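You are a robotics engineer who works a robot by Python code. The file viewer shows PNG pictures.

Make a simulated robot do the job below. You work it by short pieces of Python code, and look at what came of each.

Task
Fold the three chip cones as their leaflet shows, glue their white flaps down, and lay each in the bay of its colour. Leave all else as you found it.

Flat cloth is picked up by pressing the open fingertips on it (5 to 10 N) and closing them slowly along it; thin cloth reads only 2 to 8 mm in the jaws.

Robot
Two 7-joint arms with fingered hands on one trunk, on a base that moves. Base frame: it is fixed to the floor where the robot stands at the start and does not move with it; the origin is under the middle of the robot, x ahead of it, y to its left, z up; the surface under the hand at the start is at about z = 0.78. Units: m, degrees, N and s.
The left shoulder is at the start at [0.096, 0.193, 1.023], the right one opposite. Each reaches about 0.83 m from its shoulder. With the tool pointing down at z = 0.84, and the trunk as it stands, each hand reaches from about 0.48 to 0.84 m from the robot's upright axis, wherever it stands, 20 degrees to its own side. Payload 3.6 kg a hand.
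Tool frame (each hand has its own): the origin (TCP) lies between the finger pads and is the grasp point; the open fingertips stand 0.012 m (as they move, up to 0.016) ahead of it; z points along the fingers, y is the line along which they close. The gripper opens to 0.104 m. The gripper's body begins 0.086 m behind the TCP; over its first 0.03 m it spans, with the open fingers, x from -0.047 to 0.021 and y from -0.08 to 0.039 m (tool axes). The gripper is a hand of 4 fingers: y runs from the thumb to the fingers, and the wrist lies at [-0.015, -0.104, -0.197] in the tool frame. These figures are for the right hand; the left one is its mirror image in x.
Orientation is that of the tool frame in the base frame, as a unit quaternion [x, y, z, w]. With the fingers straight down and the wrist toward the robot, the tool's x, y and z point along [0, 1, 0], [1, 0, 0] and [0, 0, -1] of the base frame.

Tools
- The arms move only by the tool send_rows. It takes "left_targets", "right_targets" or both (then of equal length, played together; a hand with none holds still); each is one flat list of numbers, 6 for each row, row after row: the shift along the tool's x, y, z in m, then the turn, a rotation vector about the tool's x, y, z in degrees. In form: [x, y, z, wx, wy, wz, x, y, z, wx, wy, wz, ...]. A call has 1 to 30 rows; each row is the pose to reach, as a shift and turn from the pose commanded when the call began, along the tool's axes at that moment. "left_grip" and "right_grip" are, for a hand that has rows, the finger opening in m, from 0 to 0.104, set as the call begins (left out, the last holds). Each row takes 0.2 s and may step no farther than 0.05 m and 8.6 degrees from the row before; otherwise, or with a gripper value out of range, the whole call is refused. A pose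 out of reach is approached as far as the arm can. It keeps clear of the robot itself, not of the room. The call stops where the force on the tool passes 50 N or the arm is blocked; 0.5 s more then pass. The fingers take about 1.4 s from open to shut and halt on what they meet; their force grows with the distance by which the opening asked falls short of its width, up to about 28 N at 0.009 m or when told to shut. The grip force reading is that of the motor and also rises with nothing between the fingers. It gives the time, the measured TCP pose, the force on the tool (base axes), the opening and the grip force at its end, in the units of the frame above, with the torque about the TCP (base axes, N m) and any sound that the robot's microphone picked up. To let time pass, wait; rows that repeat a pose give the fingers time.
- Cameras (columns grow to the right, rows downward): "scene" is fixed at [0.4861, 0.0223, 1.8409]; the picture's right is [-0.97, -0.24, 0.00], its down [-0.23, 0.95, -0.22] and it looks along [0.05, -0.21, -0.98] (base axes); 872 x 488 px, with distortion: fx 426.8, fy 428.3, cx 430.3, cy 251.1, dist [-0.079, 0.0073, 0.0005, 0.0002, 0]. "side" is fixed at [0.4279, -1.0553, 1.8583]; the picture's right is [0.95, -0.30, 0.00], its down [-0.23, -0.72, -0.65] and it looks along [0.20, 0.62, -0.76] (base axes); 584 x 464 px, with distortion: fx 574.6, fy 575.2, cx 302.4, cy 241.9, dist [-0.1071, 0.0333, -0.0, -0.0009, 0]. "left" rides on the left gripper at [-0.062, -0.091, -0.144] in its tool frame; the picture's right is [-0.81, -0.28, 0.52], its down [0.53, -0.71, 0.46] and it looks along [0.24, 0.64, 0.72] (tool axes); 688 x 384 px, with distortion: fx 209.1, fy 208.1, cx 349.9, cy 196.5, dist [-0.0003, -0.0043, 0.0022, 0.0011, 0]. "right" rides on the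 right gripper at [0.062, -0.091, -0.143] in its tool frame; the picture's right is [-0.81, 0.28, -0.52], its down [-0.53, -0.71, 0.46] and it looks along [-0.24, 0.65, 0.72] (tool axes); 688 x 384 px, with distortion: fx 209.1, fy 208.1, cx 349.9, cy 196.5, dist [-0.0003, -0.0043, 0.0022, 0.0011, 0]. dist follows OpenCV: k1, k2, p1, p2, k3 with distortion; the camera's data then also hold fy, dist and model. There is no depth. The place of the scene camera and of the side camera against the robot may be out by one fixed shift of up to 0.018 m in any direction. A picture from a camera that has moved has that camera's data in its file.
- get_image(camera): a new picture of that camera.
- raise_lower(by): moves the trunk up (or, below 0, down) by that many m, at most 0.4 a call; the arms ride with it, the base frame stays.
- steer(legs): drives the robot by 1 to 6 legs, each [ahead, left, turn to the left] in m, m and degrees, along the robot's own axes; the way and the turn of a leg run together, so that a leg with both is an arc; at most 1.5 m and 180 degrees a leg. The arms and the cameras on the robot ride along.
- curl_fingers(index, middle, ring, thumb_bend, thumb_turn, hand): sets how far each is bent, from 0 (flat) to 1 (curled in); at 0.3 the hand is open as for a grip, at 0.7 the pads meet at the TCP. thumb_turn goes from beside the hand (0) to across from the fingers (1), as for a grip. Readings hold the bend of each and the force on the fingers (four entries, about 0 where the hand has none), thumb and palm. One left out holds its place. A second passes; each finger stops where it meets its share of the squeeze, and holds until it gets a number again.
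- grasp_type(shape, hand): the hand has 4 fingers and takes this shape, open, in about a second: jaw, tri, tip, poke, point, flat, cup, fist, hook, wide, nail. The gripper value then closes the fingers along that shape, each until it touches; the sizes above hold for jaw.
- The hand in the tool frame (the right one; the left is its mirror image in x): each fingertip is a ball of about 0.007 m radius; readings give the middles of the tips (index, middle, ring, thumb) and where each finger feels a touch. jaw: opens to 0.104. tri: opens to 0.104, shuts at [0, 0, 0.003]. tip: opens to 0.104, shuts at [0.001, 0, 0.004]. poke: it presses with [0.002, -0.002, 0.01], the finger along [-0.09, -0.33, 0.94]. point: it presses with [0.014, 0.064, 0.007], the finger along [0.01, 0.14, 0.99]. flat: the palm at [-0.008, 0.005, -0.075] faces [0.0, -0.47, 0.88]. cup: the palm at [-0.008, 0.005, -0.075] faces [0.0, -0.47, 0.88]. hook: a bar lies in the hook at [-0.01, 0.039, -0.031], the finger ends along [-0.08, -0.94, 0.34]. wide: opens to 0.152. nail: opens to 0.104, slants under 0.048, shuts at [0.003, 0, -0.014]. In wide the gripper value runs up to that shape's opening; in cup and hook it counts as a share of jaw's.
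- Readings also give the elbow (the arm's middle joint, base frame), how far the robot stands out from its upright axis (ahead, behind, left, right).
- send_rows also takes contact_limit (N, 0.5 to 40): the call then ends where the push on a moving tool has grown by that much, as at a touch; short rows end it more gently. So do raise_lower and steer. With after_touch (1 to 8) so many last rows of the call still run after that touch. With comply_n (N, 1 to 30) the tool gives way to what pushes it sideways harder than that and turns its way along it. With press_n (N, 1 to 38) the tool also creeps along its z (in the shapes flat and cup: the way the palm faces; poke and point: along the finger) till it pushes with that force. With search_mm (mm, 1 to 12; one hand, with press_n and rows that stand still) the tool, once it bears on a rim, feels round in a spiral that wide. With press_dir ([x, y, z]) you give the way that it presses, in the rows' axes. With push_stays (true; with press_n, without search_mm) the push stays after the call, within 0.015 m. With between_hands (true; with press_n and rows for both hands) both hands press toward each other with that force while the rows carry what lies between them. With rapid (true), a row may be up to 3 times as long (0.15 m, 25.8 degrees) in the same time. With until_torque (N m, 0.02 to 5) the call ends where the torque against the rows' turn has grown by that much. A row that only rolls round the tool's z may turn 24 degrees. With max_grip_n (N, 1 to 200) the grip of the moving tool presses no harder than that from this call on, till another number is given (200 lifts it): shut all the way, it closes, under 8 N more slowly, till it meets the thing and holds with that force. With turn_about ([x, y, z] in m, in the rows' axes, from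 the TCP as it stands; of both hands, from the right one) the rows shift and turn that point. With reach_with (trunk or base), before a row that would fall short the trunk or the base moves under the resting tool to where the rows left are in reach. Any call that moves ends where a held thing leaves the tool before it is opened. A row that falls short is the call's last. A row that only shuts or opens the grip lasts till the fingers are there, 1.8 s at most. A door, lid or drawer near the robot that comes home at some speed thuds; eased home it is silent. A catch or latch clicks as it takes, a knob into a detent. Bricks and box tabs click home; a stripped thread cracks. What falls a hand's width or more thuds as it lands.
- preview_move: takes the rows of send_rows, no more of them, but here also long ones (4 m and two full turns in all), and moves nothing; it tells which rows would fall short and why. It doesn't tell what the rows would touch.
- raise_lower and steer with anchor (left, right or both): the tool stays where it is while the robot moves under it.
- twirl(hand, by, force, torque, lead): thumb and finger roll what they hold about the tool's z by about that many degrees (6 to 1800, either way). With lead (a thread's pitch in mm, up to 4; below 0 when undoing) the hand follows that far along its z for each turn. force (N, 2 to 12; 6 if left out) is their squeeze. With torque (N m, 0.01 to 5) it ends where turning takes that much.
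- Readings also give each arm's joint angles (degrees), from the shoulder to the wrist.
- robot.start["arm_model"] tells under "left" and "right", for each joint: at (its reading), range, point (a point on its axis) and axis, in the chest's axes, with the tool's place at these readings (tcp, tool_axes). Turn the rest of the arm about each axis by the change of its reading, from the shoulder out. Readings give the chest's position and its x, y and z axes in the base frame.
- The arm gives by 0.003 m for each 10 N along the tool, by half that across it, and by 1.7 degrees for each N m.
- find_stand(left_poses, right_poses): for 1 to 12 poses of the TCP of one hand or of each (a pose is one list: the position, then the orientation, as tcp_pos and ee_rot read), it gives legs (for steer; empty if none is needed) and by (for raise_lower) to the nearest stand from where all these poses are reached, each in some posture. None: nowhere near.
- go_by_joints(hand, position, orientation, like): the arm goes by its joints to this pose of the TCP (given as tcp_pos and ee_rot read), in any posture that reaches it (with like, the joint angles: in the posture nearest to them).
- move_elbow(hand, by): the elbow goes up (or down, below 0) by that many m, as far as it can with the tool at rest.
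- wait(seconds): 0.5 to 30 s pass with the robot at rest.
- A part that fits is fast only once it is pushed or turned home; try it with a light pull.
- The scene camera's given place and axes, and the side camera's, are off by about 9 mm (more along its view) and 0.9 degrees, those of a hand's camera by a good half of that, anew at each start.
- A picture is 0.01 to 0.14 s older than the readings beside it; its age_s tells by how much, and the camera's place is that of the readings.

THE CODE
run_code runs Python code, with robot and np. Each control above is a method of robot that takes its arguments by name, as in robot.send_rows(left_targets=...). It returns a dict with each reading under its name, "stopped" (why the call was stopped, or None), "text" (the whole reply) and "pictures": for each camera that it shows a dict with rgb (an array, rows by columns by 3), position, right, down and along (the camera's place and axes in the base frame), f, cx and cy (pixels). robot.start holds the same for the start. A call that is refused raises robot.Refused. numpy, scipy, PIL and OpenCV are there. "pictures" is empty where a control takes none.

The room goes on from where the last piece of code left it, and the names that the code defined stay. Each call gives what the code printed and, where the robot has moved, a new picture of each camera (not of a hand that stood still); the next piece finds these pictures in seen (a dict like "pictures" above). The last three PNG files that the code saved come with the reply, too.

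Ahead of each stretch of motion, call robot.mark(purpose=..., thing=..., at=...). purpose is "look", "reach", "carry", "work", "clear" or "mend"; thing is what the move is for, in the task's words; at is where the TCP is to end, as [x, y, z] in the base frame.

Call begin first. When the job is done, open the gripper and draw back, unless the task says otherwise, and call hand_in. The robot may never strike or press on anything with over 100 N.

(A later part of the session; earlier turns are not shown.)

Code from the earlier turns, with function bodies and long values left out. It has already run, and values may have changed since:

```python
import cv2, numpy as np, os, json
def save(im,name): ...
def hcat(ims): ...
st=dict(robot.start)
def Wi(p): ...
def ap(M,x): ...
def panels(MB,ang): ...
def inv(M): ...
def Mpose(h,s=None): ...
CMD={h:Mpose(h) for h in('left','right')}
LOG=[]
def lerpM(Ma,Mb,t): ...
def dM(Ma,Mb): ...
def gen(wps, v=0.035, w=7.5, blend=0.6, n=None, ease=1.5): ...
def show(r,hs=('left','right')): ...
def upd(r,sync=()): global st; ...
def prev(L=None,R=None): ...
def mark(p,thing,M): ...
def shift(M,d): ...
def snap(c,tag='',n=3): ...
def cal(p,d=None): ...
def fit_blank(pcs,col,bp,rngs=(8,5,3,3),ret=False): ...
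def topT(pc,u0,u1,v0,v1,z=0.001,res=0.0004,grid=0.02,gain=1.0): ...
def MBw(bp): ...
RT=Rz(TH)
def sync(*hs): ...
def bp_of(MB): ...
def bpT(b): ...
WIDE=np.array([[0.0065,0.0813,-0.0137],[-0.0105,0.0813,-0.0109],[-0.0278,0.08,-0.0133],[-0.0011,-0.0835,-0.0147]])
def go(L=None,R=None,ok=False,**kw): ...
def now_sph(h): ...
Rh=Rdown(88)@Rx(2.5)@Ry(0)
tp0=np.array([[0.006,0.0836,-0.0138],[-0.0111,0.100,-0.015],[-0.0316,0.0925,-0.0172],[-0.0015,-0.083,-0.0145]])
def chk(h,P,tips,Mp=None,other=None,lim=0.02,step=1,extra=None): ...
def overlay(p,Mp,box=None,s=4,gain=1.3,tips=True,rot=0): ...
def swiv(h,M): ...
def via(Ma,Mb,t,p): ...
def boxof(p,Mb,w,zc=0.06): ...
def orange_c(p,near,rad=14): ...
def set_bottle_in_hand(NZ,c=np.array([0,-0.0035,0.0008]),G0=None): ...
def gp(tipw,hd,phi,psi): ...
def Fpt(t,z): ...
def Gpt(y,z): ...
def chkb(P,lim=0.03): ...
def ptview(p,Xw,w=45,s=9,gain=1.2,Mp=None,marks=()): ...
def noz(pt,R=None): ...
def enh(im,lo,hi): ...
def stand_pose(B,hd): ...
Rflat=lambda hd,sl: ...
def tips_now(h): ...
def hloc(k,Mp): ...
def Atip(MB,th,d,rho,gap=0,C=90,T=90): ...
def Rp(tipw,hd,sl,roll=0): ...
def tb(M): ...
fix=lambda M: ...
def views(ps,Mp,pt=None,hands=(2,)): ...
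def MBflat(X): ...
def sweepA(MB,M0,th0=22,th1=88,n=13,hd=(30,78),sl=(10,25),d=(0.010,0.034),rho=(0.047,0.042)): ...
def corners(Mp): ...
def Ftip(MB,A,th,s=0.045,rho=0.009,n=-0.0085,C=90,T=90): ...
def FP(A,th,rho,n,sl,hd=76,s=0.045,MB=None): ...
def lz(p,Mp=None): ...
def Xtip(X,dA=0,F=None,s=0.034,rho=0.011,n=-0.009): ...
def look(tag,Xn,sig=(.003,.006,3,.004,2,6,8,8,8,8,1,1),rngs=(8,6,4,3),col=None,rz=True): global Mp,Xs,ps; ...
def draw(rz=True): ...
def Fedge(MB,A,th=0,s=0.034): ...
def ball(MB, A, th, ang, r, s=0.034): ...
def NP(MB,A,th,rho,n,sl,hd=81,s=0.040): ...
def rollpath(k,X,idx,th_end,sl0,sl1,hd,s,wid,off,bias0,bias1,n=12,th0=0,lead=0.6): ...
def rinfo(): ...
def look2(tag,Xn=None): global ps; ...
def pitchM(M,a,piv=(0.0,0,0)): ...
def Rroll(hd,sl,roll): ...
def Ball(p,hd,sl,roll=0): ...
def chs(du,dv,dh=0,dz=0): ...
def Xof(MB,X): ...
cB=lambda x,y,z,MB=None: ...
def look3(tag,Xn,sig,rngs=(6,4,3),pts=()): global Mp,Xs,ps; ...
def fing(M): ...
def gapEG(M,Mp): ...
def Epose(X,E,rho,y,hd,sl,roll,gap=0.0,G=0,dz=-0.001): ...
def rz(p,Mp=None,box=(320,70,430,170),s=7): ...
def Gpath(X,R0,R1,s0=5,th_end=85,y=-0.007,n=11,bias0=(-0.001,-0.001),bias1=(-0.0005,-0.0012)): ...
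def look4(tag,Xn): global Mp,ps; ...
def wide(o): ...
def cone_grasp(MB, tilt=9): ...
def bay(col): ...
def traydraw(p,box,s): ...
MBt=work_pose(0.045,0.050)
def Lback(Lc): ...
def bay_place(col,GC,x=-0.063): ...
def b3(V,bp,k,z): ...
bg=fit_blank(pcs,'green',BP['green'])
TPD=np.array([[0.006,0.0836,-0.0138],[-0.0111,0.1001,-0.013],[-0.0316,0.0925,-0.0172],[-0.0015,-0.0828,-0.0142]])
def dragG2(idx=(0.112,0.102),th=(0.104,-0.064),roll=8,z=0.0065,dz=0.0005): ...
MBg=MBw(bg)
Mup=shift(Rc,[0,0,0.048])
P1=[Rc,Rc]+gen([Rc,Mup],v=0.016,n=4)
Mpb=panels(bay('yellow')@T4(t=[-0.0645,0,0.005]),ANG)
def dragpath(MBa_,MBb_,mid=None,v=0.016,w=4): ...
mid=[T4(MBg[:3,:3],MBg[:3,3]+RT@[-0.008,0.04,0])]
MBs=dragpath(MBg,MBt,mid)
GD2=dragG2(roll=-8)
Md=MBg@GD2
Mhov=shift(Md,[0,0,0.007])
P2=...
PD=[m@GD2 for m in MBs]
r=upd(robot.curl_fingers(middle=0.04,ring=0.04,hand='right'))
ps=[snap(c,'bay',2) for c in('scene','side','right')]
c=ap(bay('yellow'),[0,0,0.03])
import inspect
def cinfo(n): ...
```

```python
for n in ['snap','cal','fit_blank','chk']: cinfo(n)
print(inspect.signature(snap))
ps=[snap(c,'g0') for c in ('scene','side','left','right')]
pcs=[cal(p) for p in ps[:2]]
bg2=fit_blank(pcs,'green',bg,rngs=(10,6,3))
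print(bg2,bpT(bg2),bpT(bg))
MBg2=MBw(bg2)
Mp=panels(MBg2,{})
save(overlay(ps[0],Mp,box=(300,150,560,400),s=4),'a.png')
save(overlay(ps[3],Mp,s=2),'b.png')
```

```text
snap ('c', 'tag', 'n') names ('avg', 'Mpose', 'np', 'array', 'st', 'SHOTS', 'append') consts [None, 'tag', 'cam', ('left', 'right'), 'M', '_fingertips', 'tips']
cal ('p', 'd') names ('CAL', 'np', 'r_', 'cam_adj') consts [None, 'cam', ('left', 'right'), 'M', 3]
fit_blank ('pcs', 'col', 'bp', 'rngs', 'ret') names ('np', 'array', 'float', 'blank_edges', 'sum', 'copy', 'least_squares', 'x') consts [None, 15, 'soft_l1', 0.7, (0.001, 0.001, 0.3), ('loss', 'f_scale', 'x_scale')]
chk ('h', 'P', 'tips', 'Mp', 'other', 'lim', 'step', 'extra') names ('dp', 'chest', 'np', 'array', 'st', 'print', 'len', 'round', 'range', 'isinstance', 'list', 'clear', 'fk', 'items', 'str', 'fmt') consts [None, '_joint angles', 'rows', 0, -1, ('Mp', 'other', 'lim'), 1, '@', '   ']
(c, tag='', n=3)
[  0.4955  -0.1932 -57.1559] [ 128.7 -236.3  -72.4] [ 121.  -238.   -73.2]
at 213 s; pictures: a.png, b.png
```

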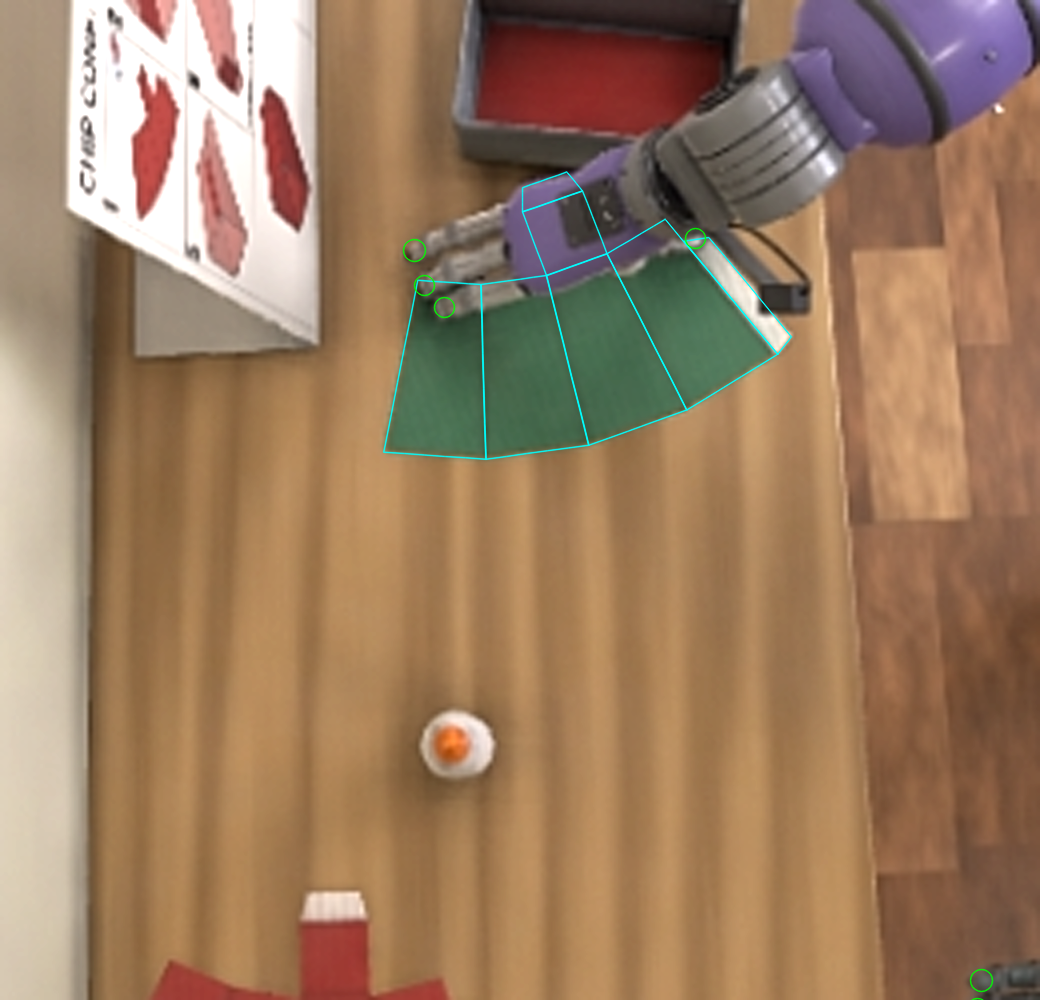

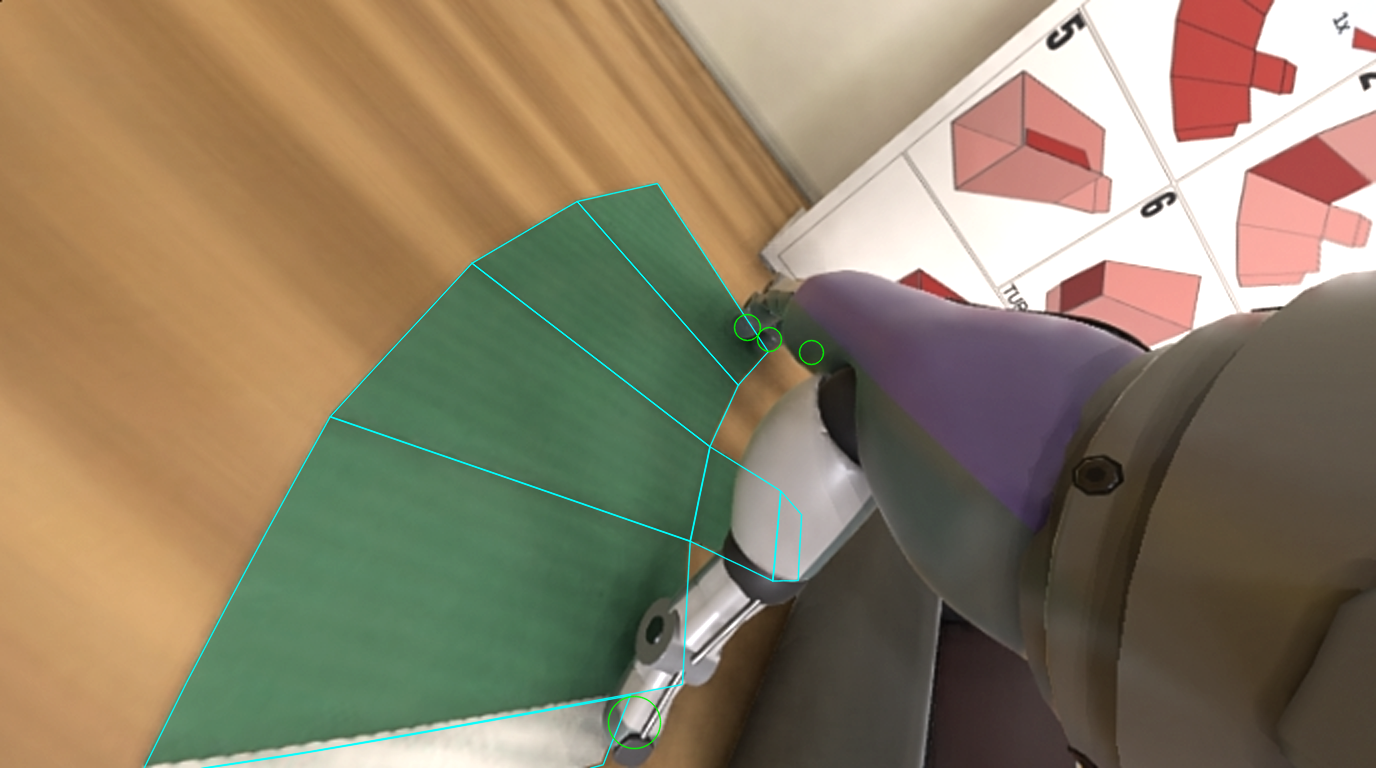

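```python
MBg=MBg2; bg=bg2
Mr=Mpose('right')
tips=np.array(st['right_fingertips']); print(tips.round(4)); print(np.array(TPD).round(4))
print('now',[(Wi(ap(Mr,t))*1000).round(1) for t in tips])
Mt=MBg@GD2
print('plan',[(Wi(ap(Mt,t))*1000).round(1) for t in TPD])
print('plan blank',[(ap(GD2,t)*1000).round(1) for t in TPD])
print(tb(CMD['right']),tb(Mt),dM(CMD['right'],Mt))
print({k:v for k,v in st.items() if k.startswith('right') and k not in('right_fingertips',)})
print(tb(mid), tb(MBg), bpT(bp_of(mid)))
print({k:np.round(np.array(v)*1000,1) for k,v in V.items()} if 'V' in globals() else None)
```

```text
[[ 0.0063  0.0824 -0.0138]
 [-0.0106  0.0919 -0.0091]
 [-0.0325  0.0927 -0.018 ]
 [ 0.0009 -0.084  -0.0152]]
[[ 0.006   0.0836 -0.0138]
 [-0.0111  0.1001 -0.013 ]
 [-0.0316  0.0925 -0.0172]
 [-0.0015 -0.0828 -0.0142]]
now [array([ 248.1, -317.2,   12.3]), array([ 260.9, -332.3,   10.1]), array([ 265.6, -352.2,   21.9]), array([  86. , -355.3,   13.4])]
plan [array([ 260.1, -312.1,    7.1]), array([ 279.8, -325.2,    8.8]), array([ 276.6, -346.1,   15.7]), array([  99.1, -354.9,    7.6])]
plan blank [array([112. , 102.2,   6.5]), array([130.5, 117. ,   8.2]), array([149.4, 107.6,  15.1]), array([104. , -64.2,   7. ])]
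[ 171.  -340.1    0.8] [ 180.2 -337.6   -6.2] (np.float64(0.011808861813449555), np.float64(0.8287443546248624))
{'right_tcp_pos': [0.562, -0.2841, 0.779], 'right_ee_rot': [0.524, 0.849, -0.034, 0.061], 'right_wrist_force': [0.2, -0.3, 0.0], 'right_wrist_torque': [0.0, 0.03, 0.02], 'right_opening': 0.1509, 'right_grasp_force': 0.0, 'right_shape': 'fingers', 'right_bend': [0.14, 0.11, 0.05, 0.0, 1.0], 'right_finger forces': [0.0, 0.0, 0.1, 0.1, 0.1, 0.0], 'right_joint angles': [120.8, 44.5, -88.0, 71.9, 62.3, -55.8, 28.6], 'right_elbow': [0.2557, -0.5195, 0.9943], 'right_mean force': [-0.73, -0.31, 2.03], "right joints allow a turn about the tool's z of": [90.0, -50.0], 'right_touch': [[0.0074, 0.0549, -0.0024], [-0.0102, 0.0549, 0.0044], [-0.0266, 0.0544, 0.0001], [0.0001, -0.0583, -0.0098]], 'right_still pressing with': 4}
Traceback (most recent call last):
  File "code131", line 10, in <module>
    print(tb(mid), tb(MBg), bpT(bp_of(mid)))
          ~~^^^^^
  File "code69", line 2, in tb
    def tb(M): return (Wi(M[:3,3])*1e3).round(1)
                          ~^^^^^^
TypeError: list indices must be integers or slices, not tuple
at 213 s; pictures: none, as the robot has not moved
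```

```python
print([tb(m) for m in mid])
Mh=shift(MBg@GD2,[0,0,0.012])
mark('reach','green chip cone',Mh)
r=go(R=gen([CMD['right'],Mh],n=2))
r=robot.curl_fingers(middle=0.0,hand='right'); upd(r)
Mr=Mpose('right'); tips=np.array(st['right_fingertips']); print(tips.round(4),st['right_bend'])
print('blank',[(ap(inv(MBg)@Mr,t)*1000).round(1) for t in tips])
```

```text
[array([ 113. , -198. ,    0.6])]
t 214.1 stopped: None
 right: uvz [ 178.9 -337.9    2.8] err [-1.2 -0.3 -3. ] 0.3deg F [-1.2 -0.2  0. ] open 0.1509 grip 0.1 ff [0.0, 0.0, 0.0, 0.0, 0.1, 0.0] q [121, 42, -87, 68, 64, -56, 25] el [-182. -479.  215.]
  right joints allow a turn about the tool's z of: [80.0, -50.0]
[[ 0.0063  0.0824 -0.0138]
 [-0.0119  0.1062 -0.0186]
 [-0.0323  0.0941 -0.0203]
 [ 0.0009 -0.084  -0.0152]] [0.14, 0.0, 0.04, 0.0, 1.0]
blank [array([111.6,  99.7,  15.2]), array([131.1, 121.8,  22.6]), array([149.9, 107.9,  27.1]), array([101.2, -66.4,  16.7])]
at 215 s; pictures: scene, right, side
```

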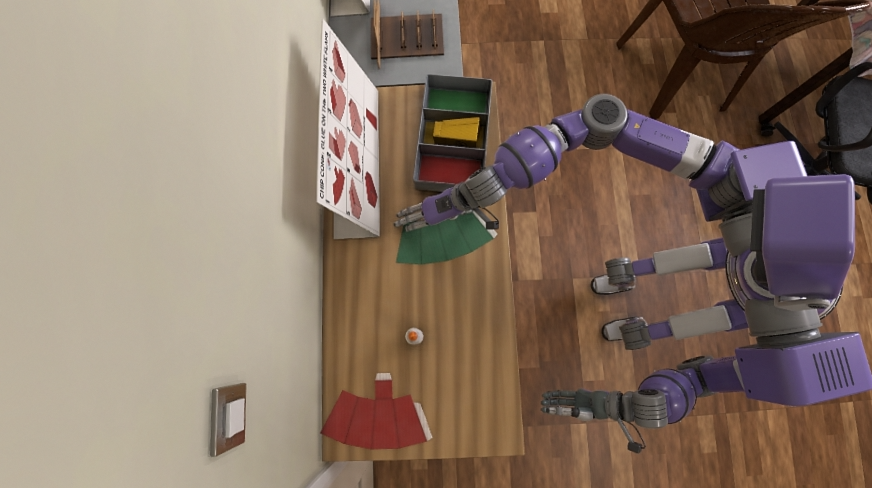

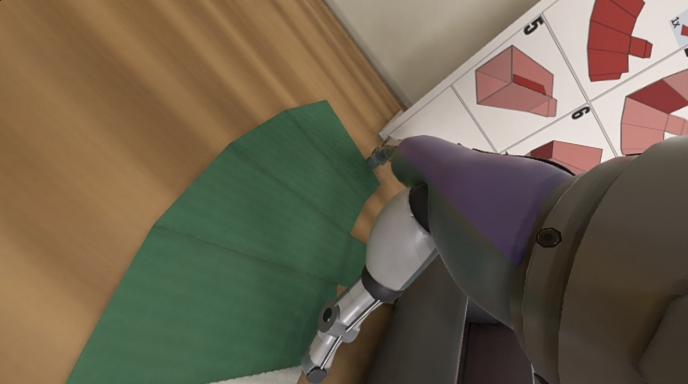

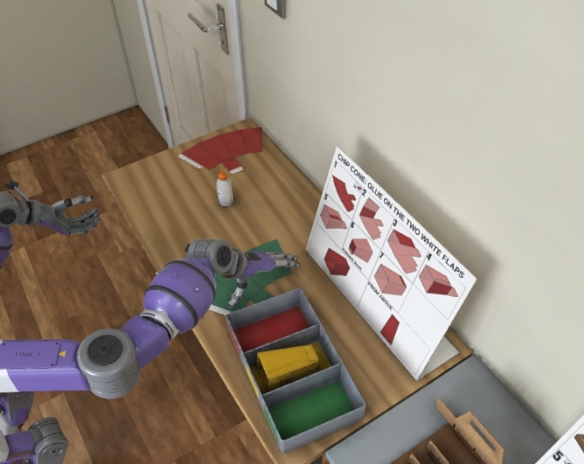

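```python
TPD=np.array(st['right_fingertips'])
GD2=dragG2(roll=-8,dz=0.0002)
print('plan blank',[(ap(GD2,t)*1000).round(1) for t in TPD])
mid=[shift(MBg,RT@np.array([-0.010,0.040,0]))]
MBs=dragpath(MBg,MBt,mid)
PD=[m@GD2 for m in MBs]
print(len(PD),[tuple(bpT(bp_of(m))) for m in MBs[::3]])
chk('right',PD,TPD,other=now_sph('left'),step=2)
im=topT(cal(seen['scene']|{'cam':'scene'}),-0.12,0.48,-0.5,0.28,res=0.0007)
save(im,'a.png')
print(tb(Mpose('right')),tb(CMD['right']),tb(MBg@GD2))
```

```text
plan blank [array([112. , 102.2,   6.5]), array([131.2, 124.4,  14.1]), array([150.1, 110.7,  18.4]), array([104. , -64.2,   6.7])]
28 [(np.float64(127.2), np.float64(-233.6), np.float64(-72.4)), (np.float64(106.5), np.float64(-199.2), np.float64(-71.0)), (np.float64(77.5), np.float64(-165.0), np.float64(-61.6)), (np.float64(50.0), np.float64(-134.1), np.float64(-51.3)), (np.float64(25.2), np.float64(-105.5), np.float64(-41.0)), (np.float64(3.4), np.float64(-78.7), np.float64(-30.7)), (np.float64(-15.1), np.float64(-53.1), np.float64(-20.4)), (np.float64(-30.1), np.float64(-28.2), np.float64(-10.1)), (np.float64(-41.6), np.float64(-3.3), np.float64(0.2)), (np.float64(-46.8), np.float64(11.9), np.float64(6.4))]
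right 28 rows margin 26 maxstep 5 (array([121.,  42., -89.,  68.,  64., -53.,  25.]), array([120.,   3., -86.,  47., 105., -56., -51.]))
    table:0(idx7@0)
[ 178.9 -338.     2.7] [ 180.2 -337.6    5.8] [ 181.8 -338.7   -6.6]
at 215 s; pictures: a.png
```

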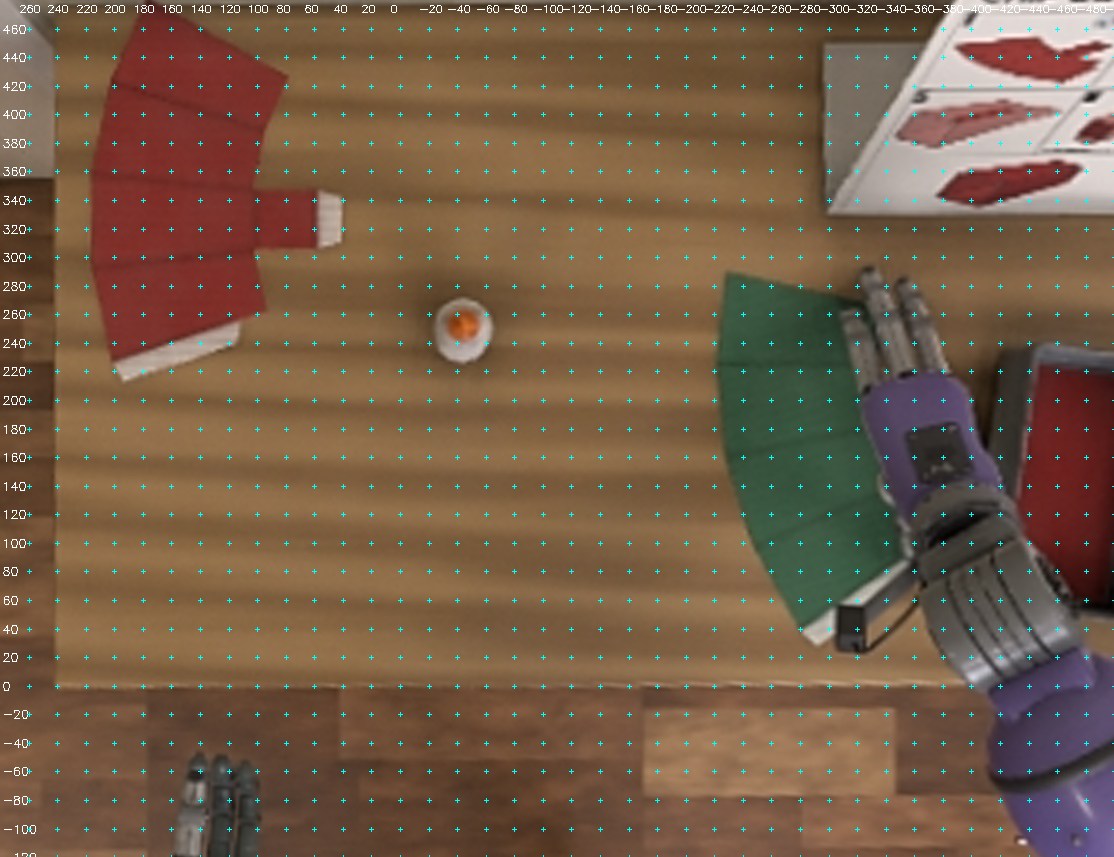

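```python
sync('right')
M0=MBg@GD2
mark('reach','green chip cone',M0)
r=go(R=gen([CMD['right'],M0],n=3)+[M0]*2,press_n=5)
Mr=Mpose('right'); tips=np.array(st['right_fingertips'])
print('blank',[(ap(inv(MBg)@Mr,t)*1000).round(1) for t in tips], st['right_finger forces'])
```

```text
t 216.2 stopped: None
 right: uvz [ 181.8 -337.7   -7.1] err [-0.   1.  -0.5] 0.2deg F [-0.4 -0.6  6.4] open 0.1522 grip 2.3 ff [2.3, 0.0, 0.0, 0.0, 3.4, 0.0] q [120, 42, -87, 67, 64, -54, 24] el [-183. -477.  208.]
  left_mean force: [0.02, 0.05, 0.1] | right_mean force: [-1.56, -0.61, 7.12] | right_touch: [[0.0069, 0.0832, -0.0093], -, -, [0.0008, -0.0838, -0.0096]] | right joints allow a turn about the tool's z of: [90.0, -40.0]
blank [array([111.4, 103.5,   6.4]), array([130. , 124.8,  13.4]), array([149. , 111.1,  17.8]), array([103.8, -63.9,   6.7])] [2.3, 0.0, 0.0, 0.0, 3.4, 0.0]
at 216 s; pictures: scene, right, side
```

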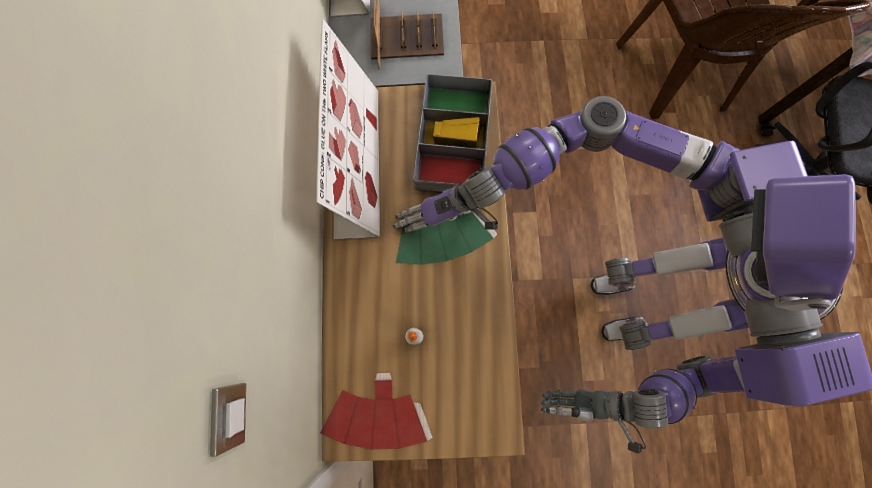

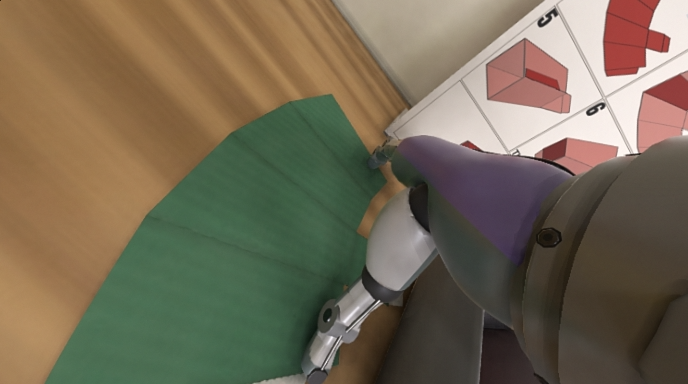

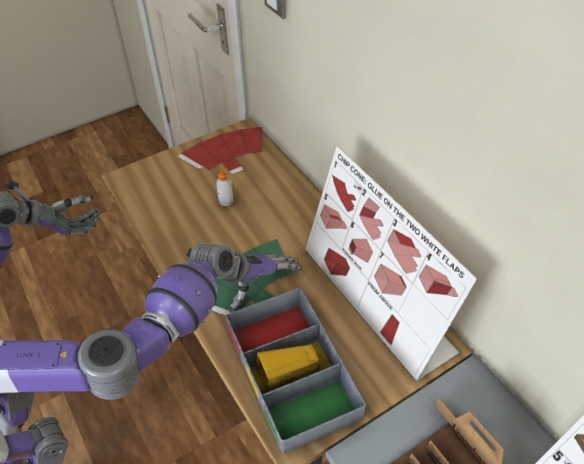

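```python
print(tb(CMD['right']),tb(PD[0]))
mark('carry','green chip cone',PD[-1])
r=go(R=PD,press_n=5)
ps=[snap(c,'g1') for c in ('scene','side','left','right')]
pcs=[cal(p) for p in ps[:2]]
bg3=fit_blank(pcs,'green',bp_of(MBt),rngs=(12,8,5,3))
print(bpT(bg3),bpT(bp_of(MBt)))
Mp=panels(MBw(bg3),{})
save(overlay(ps[0],Mp,box=(400,260,640,480),s=4),'a.png')
save(overlay(ps[2],Mp,s=2),'b.png')
```

```text
[ 181.8 -337.7   -7.1] [ 180.3 -336.    -6.6]
t 222.2 stopped: None
 right: uvz [64.7 40.  -8.2] err [ 0.7 -4.  -1.7] 0.4deg F [ 0.7 -2.1  5.4] open 0.1527 grip 3.1 ff [2.5, 0.0, 0.0, 0.1, 3.4, 0.0] q [115, 2, -74, 47, 92, -61, -49] el [-151. -270.  182.]
  right_touch: [[0.0064, 0.0837, -0.0085], -, -, [0.0014, -0.0854, -0.0104]] | right joints allow a turn about the tool's z of: [130.0, -10.0]
[-44.3  11.4   5.1] [-46.8  11.9   6.4]
at 222 s; pictures: scene, right, side, a.png, b.png
```

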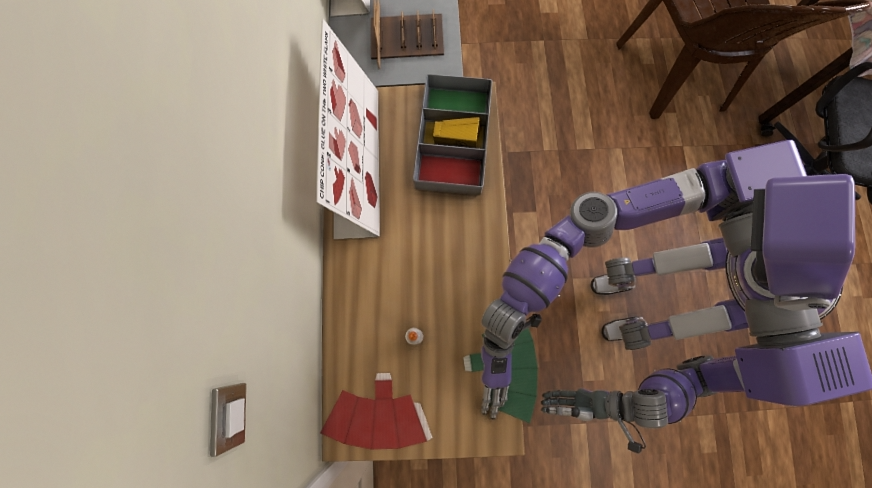

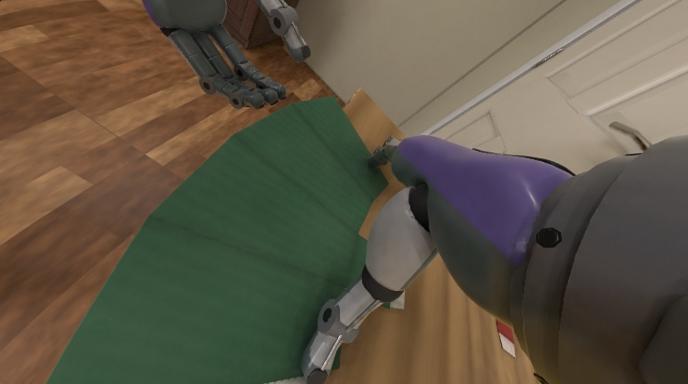

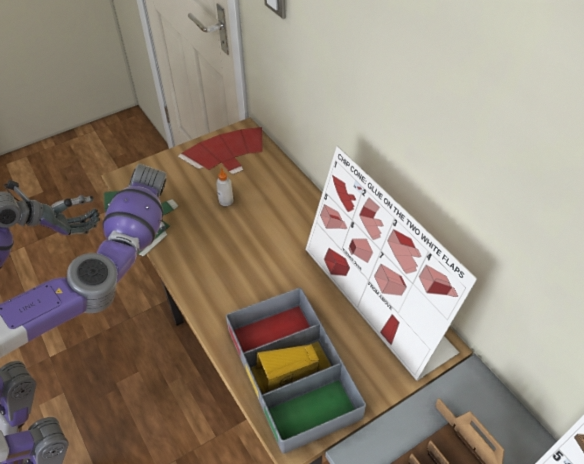

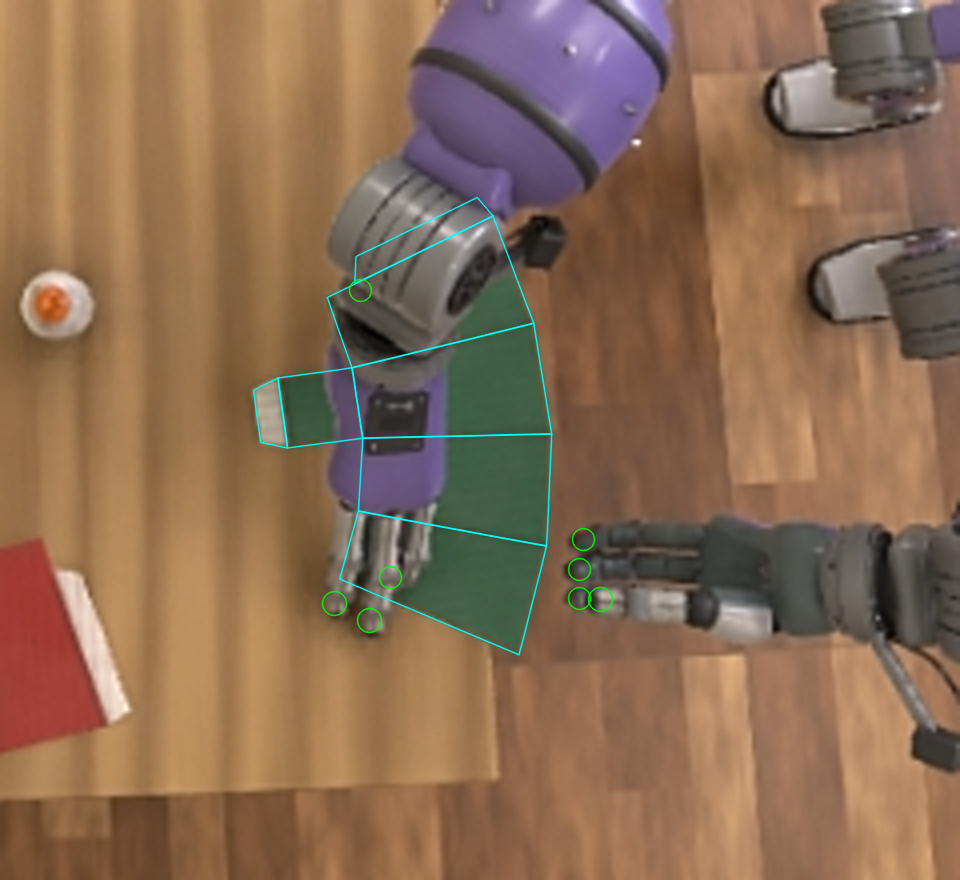

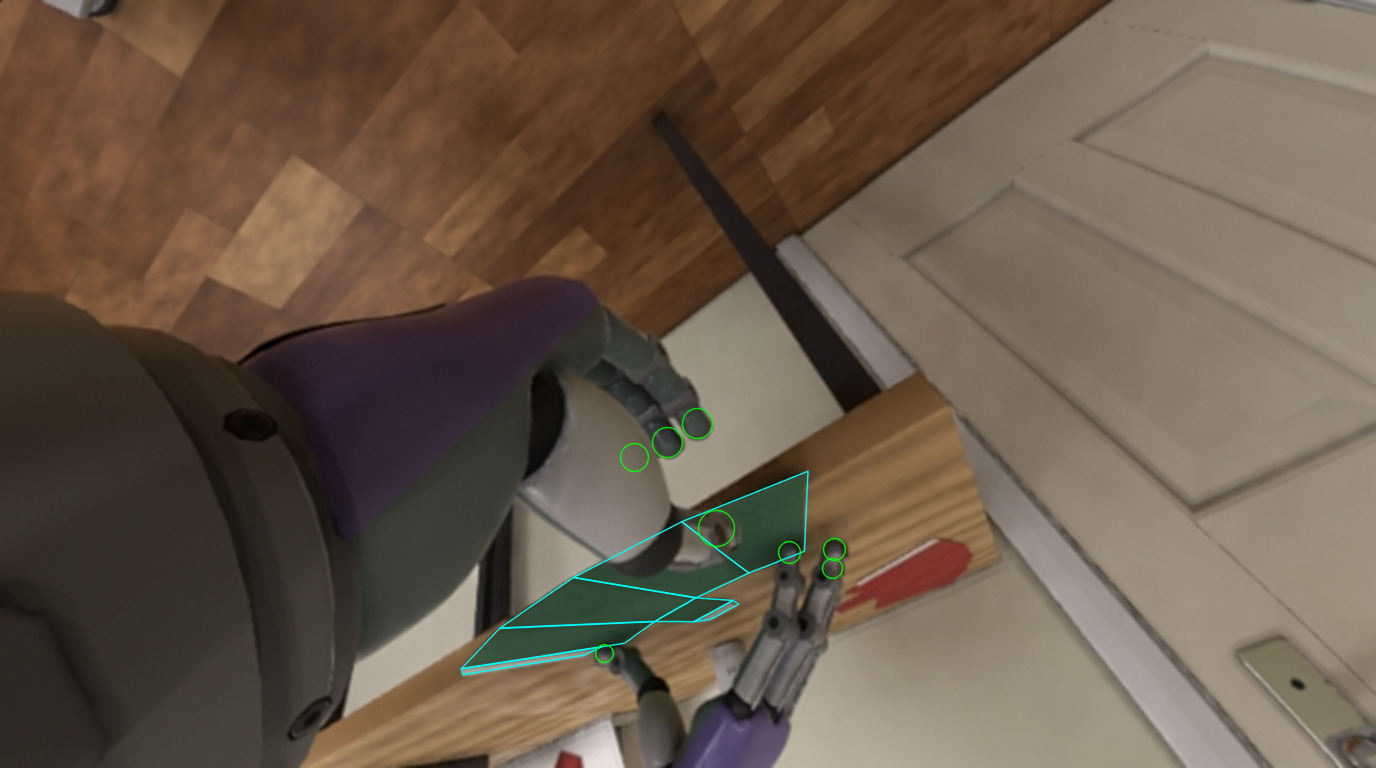

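```python
print(tp0, Rh.round(3)); print(len(LOG), type(LOG[0]))
for i,l in enumerate(LOG):
    if not isinstance(l,dict): print(i,type(l)); continue
    t=l.get('time',l.get('t'))
    def g(h):
        if h+'_tcp_pos' not in l: return '-'
        return f"{(Wi(np.array(l[h+'_tcp_pos']))*1e3).round(0)} o{l.get(h+'_opening')} {l.get(h+'_shape')} {l.get(h+'_bend')} ff{l.get(h+'_finger forces')}"
    print(i,t,'L',g('left'),'| R',g('right'))
```

```text
rs [0.01, 0.92, 0.92, 0.34, 0.15] ff[0.3, 0.1, 0.1, 0.1, 0.1, 0.0]
51 None L [15. 31. 66.] o0.0001 jaw [0.7, 0.71, 0.71, 0.7, 1.0] ff[11.8, 2.8, 1.3, 0.1, 15.7, 0.0] | R [-50. -99. -53.] o0.0385 fingers [0.01, 1.0, 1.0, 0.33, 0.19] ff[0.2, 0.0, 0.1, 0.0, 0.0, 0.0]
52 None L [15. 31. 66.] o0.0398 fingers [0.69, 0.71, 0.71, 0.35, 1.0] ff[0.3, 0.1, 0.2, 0.0, 0.0, 0.0] | R [-50. -99. -54.] o0.0385 fingers [0.01, 1.0, 1.0, 0.33, 0.17] ff[0.2, 0.0, 0.0, 0.0, 0.0, 0.0]
53 None L [16. 31. 70.] o0.051 fingers [0.69, 0.71, 0.71, 0.35, 1.0] ff[0.4, 0.0, 0.1, 0.1, 7.0, 0.0] | R [-50. -99. -53.] o0.0384 fingers [0.01, 1.0, 1.0, 0.34, 0.17] ff[0.6, 0.0, 0.0, 0.0, 0.1, 0.1]
54 None L [16. 31. 70.] o0.0512 fingers [0.69, 0.71, 0.71, 0.26, 1.0] ff[0.2, 0.0, 0.1, 0.0, 7.4, 0.0] | R [  27. -106.   13.] o0.0391 fingers [0.0, 1.0, 1.0, 0.34, 0.19] ff[0.6, 0.0, 0.0, 0.0, 0.1, 0.0]
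55 None L [16. 31. 70.] o0.0512 fingers [0.69, 0.71, 0.71, 0.25, 1.0] ff[0.5, 0.0, 0.0, 0.1, 7.1, 0.1] | R [  51. -115.   39.] o0.0391 fingers [0.0, 1.0, 1.0, 0.34, 0.19] ff[0.3, 0.1, 0.1, 0.0, 0.1, 0.1]
56 None L [16. 30. 64.] o0.0454 fingers [0.69, 0.71, 0.71, 0.35, 1.0] ff[0.3, 0.0, 0.2, 0.0, 0.1, 0.1] | R [  51. -115.   39.] o0.0391 fingers [0.0, 1.0, 1.0, 0.34, 0.2] ff[0.3, 0.0, 0.1, 0.0, 0.0, 0.0]
57 None L [16. 30. 65.] o0.0 fingers [0.62, 0.7, 0.71, 0.68, 1.0] ff[4.9, 3.6, 0.7, 0.1, 8.4, 0.1] | R [  51. -115.   39.] o0.0395 fingers [0.0, 1.0, 1.0, 0.33, 0.22] ff[0.3, 0.0, 0.0, 0.0, 0.1, 0.1]
58 None L [16. 30. 64.] o0.0 jaw [0.7, 0.71, 0.71, 0.69, 1.0] ff[12.2, 2.2, 1.3, 0.0, 15.4, 0.0] | R [  51. -115.   38.] o0.039 fingers [0.0, 1.0, 1.0, 0.34, 0.21] ff[0.2, 0.1, 0.0, 0.0, 0.1, 0.0]
59 None L [15. 47. 58.] o0.0 jaw [0.67, 0.71, 0.71, 0.7, 1.0] ff[11.3, 4.4, 1.3, 0.0, 14.9, 0.0] | R [  51. -115.   39.] o0.0393 fingers [0.0, 1.0, 1.0, 0.34, 0.21] ff[0.0, 0.1, 0.0, 0.0, 0.0, 0.1]
60 None L [19. 62. 60.] o0.0 jaw [0.67, 0.7, 0.71, 0.7, 1.0] ff[11.6, 3.9, 1.7, 0.1, 15.0, 0.0] | R [  32. -121.   -0.] o0.0393 fingers [0.0, 1.0, 1.0, 0.34, 0.21] ff[0.1, 0.0, 0.0, 0.1, 0.0, 0.0]
61 None L [19. 62. 60.] o0.0 jaw [0.67, 0.71, 0.71, 0.7, 1.0] ff[11.4, 4.1, 1.1, 0.0, 16.1, 0.0] | R [ 31. -67.  40.] o0.0398 fingers [0.01, 1.0, 1.0, 0.33, 0.24] ff[2.5, 0.0, 0.0, 0.0, 0.0, 0.0]
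62 None L [19. 61. 58.] o0.0 jaw [0.67, 0.71, 0.71, 0.7, 1.0] ff[12.7, 3.3, 1.1, 0.0, 16.3, 0.0] | R [ 36. -63.  44.] o0.0391 fingers [0.0, 1.0, 1.0, 0.33, 0.24] ff[0.7, 0.0, 0.0, 0.0, 0.0, 0.0]
63 None L [19. 61. 58.] o0.0 jaw [0.67, 0.71, 0.71, 0.7, 1.0] ff[13.4, 3.4, 1.1, 0.0, 16.3, 0.0] | R [  29. -127.    1.] o0.039 fingers [0.0, 1.0, 1.0, 0.34, 0.23] ff[0.1, 0.0, 0.1, 0.0, 0.1, 0.0]
64 None L [18. 51. 61.] o0.0 jaw [0.67, 0.71, 0.71, 0.7, 1.0] ff[13.4, 3.5, 1.1, 0.1, 16.4, 0.0] | R [ 37. -74.  20.] o0.0399 fingers [0.0, 1.0, 1.0, 0.33, 0.25] ff[0.6, 0.0, 0.0, 0.0, 0.0, 0.1]
65 None L [18. 51. 61.] o0.0 jaw [0.67, 0.71, 0.71, 0.7, 1.0] ff[12.5, 4.2, 1.2, 0.0, 16.3, 0.0] | R [ 36. -70.  69.] o0.0396 fingers [0.0, 1.0, 1.0, 0.34, 0.23] ff[2.0, 0.0, 0.0, 0.0, 0.0, 0.1]
66 None L [18. 51. 61.] o0.0 jaw [0.67, 0.71, 0.71, 0.7, 1.0] ff[12.5, 4.0, 1.2, 0.0, 16.6, 0.0] | R [ 36. -69.  68.] o0.04 fingers [0.0, 1.0, 1.0, 0.34, 0.23] ff[2.7, 0.0, 0.0, 0.1, 0.1, 0.0]
67 None L [17. 51. 61.] o0.0 jaw [0.67, 0.71, 0.71, 0.7, 1.0] ff[12.0, 4.2, 1.2, 0.0, 16.5, 0.0] | R [ 36. -69.  67.] o0.04 fingers [0.0, 1.0, 1.0, 0.34, 0.24] ff[2.5, 0.0, 0.0, 0.0, 0.0, 0.0]
68 None L [18. 51. 61.] o0.0 jaw [0.67, 0.71, 0.71, 0.7, 1.0] ff[11.5, 4.7, 1.3, 0.0, 16.3, 0.2] | R [ 36. -71.  72.] o0.0393 fingers [0.0, 1.0, 1.0, 0.33, 0.26] ff[0.1, 0.1, 0.0, 0.1, 0.0, 0.0]
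69 None L [ 3. 51. 61.] o0.0 jaw [0.67, 0.71, 0.71, 0.7, 1.0] ff[12.9, 3.7, 0.8, 0.0, 16.3, 0.0] | R [ 110. -100.   -7.] o0.0392 fingers [0.0, 1.0, 1.0, 0.34, 0.25] ff[0.1, 0.1, 0.0, 0.1, 0.0, 0.0]
70 None L [ 6. 51. 72.] o0.0 jaw [0.67, 0.71, 0.71, 0.7, 1.0] ff[12.4, 3.7, 0.6, 0.0, 16.6, 0.0] | R [107. -72.  -4.] o0.0393 fingers [0.0, 1.0, 1.0, 0.33, 0.27] ff[0.4, 0.0, 0.0, 0.1, 0.1, 0.0]
71 None L [15. 50. 61.] o0.0 jaw [0.66, 0.71, 0.71, 0.7, 1.0] ff[12.6, 3.3, 3.5, 0.0, 15.8, 0.0] | R [114. -72.  -0.] o0.0392 fingers [0.0, 1.0, 1.0, 0.33, 0.27] ff[0.7, 0.0, 0.0, 0.1, 0.1, 0.1]
72 None L [15. 50. 60.] o0.0 jaw [0.66, 0.71, 0.71, 0.7, 1.0] ff[12.0, 4.0, 3.6, 0.0, 16.4, 0.0] | R [ 85. -49.  26.] o0.0392 fingers [0.0, 1.0, 1.0, 0.34, 0.24] ff[0.2, 0.0, 0.0, 0.0, 0.0, 0.1]
73 None L [15. 50. 61.] o0.0 jaw [0.66, 0.71, 0.71, 0.7, 1.0] ff[12.1, 4.2, 3.8, 0.0, 17.1, 0.0] | R [108. -60.  46.] o0.0398 fingers [0.0, 1.0, 1.0, 0.33, 0.27] ff[1.1, 0.0, 0.1, 0.0, 0.0, 0.1]
74 None L [15. 50. 61.] o0.0 jaw [0.66, 0.71, 0.71, 0.7, 1.0] ff[12.0, 4.3, 3.8, 0.0, 17.1, 0.0] | R [108. -60.  43.] o0.0398 fingers [0.0, 1.0, 1.0, 0.34, 0.24] ff[1.5, 0.0, 0.0, 0.2, 0.0, 0.0]
75 None L [15. 51. 61.] o0.0 jaw [0.67, 0.7, 0.71, 0.7, 1.0] ff[12.1, 4.6, 3.5, 0.0, 16.1, 0.0] | R [108. -60.  43.] o0.0398 fingers [0.0, 1.0, 1.0, 0.34, 0.25] ff[1.6, 0.0, 0.1, 0.0, 0.1, 0.0]
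76 None L [15. 51. 61.] o0.0 jaw [0.67, 0.7, 0.71, 0.7, 1.0] ff[12.1, 4.5, 3.4, 0.0, 16.0, 0.0] | R [111. -63.  52.] o0.0397 fingers [0.0, 1.0, 1.0, 0.34, 0.26] ff[0.0, 0.0, 0.1, 0.0, 0.0, 0.0]
77 None L [-65. 139.  -1.] o0.0346 jaw [0.57, 0.57, 0.57, 0.57, 1.0] ff[0.1, 0.0, 0.0, 0.0, 0.1, 0.0] | R [ 52.  61. 107.] o0.0394 fingers [0.0, 1.0, 1.0, 0.33, 0.28] ff[0.0, 0.0, 0.0, 0.0, 0.1, 0.0]
78 None L [-65. 139.  -1.] o0.0346 jaw [0.57, 0.57, 0.57, 0.57, 1.0] ff[0.0, 0.1, 0.0, 0.0, 0.1, 0.0] | R [ 52.  61. 107.] o0.1278 wide [0.14, 0.18, 0.21, 0.01, 0.77] ff[0.0, 0.0, 0.0, 0.0, 0.0, 0.0]
79 None L [-65. 139.  -1.] o0.0346 jaw [0.57, 0.57, 0.57, 0.57, 1.0] ff[0.0, 0.0, 0.1, 0.0, 0.0, 0.1] | R [53. 61. 47.] o0.1372 wide [0.22, 0.21, 0.19, 0.0, 1.0] ff[0.0, 0.0, 0.0, 0.0, 0.1, 0.0]
80 None L [-65. 139.  -1.] o0.0346 jaw [0.57, 0.57, 0.57, 0.57, 1.0] ff[0.0, 0.0, 0.0, 0.1, 0.0, 0.0] | R [51. 60. 48.] o0.1123 wide [0.28, 0.29, 0.3, 0.11, 0.97] ff[4.2, 2.7, 0.5, 0.0, 8.0, 0.0]
81 None L [-65. 139.  -1.] o0.0346 jaw [0.57, 0.57, 0.57, 0.57, 1.0] ff[0.0, 0.1, 0.1, 0.1, 0.0, 0.0] | R [ 130. -553.  122.] o0.1125 wide [0.28, 0.29, 0.3, 0.1, 0.97] ff[4.0, 2.6, 0.5, 0.0, 7.4, 0.0]
82 None L [-65. 139.  -1.] o0.0346 jaw [0.57, 0.57, 0.57, 0.57, 1.0] ff[0.0, 0.0, 0.0, 0.1, 0.0, 0.0] | R [ 126. -552.   59.] o0.1122 wide [0.28, 0.29, 0.3, 0.1, 0.97] ff[3.9, 2.4, 0.6, 0.0, 7.4, 0.0]
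83 None L [-65. 139.  -1.] o0.0346 jaw [0.57, 0.57, 0.57, 0.57, 1.0] ff[0.1, 0.0, 0.0, 0.0, 0.0, 0.0] | R [ 126. -551.   54.] o0.1127 wide [0.28, 0.29, 0.3, 0.1, 0.97] ff[3.8, 2.4, 0.6, 0.0, 7.1, 0.0]
84 None L [-65. 139.  -1.] o0.0346 jaw [0.57, 0.57, 0.57, 0.57, 1.0] ff[0.1, 0.1, 0.1, 0.0, 0.0, 0.0] | R [ 127. -550.  102.] o0.1208 wide [0.26, 0.25, 0.25, 0.03, 0.98] ff[0.0, 0.1, 0.1, 0.0, 0.0, 0.1]
85 None L [-65. 139.  -1.] o0.0346 jaw [0.57, 0.57, 0.57, 0.57, 1.0] ff[0.0, 0.0, 0.0, 0.0, 0.0, 0.0] | R [ 168. -341.   -0.] o0.1508 wide [0.14, 0.16, 0.13, 0.0, 1.0] ff[0.0, 0.0, 0.0, 0.0, 0.0, 0.0]
86 None L [-65. 139.  -1.] o0.0346 jaw [0.57, 0.57, 0.57, 0.57, 1.0] ff[0.1, 0.0, 0.0, 0.1, 0.1, 0.0] | R [ 169. -342.   -1.] o0.1509 fingers [0.14, 0.11, 0.05, 0.0, 1.0] ff[0.0, 0.0, 0.1, 0.1, 0.1, 0.0]
87 None L [-65. 139.  -1.] o0.0346 jaw [0.57, 0.57, 0.57, 0.57, 1.0] ff[0.0, 0.0, 0.1, 0.1, 0.0, 0.0] | R [ 179. -338.    3.] o0.1509 fingers [0.14, 0.04, 0.04, 0.0, 1.0] ff[0.0, 0.0, 0.0, 0.0, 0.1, 0.0]
88 None L [-65. 139.  -1.] o0.0346 jaw [0.57, 0.57, 0.57, 0.57, 1.0] ff[0.0, 0.0, 0.0, 0.0, 0.1, 0.0] | R [ 179. -338.    3.] o0.1509 fingers [0.14, 0.0, 0.04, 0.0, 1.0] ff[0.1, 0.0, 0.0, 0.1, 0.0, 0.0]
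89 None L [-67. 139.  -1.] o0.0346 jaw [0.57, 0.57, 0.57, 0.57, 1.0] ff[0.0, 0.0, 0.1, 0.0, 0.0, 0.0] | R [ 182. -338.   -7.] o0.1522 fingers [0.14, 0.0, 0.04, 0.0, 1.0] ff[2.3, 0.0, 0.0, 0.0, 3.4, 0.0]
90 None L [-66. 139.  -1.] o0.0346 jaw [0.57, 0.57, 0.57, 0.57, 1.0] ff[0.0, 0.1, 0.0, 0.0, 0.1, 0.1] | R [65. 40. -8.] o0.1527 fingers [0.13, 0.0, 0.04, 0.0, 1.0] ff[2.5, 0.0, 0.0, 0.1, 3.4, 0.0]
at 222 s; pictures: none, as the robot has not moved
```

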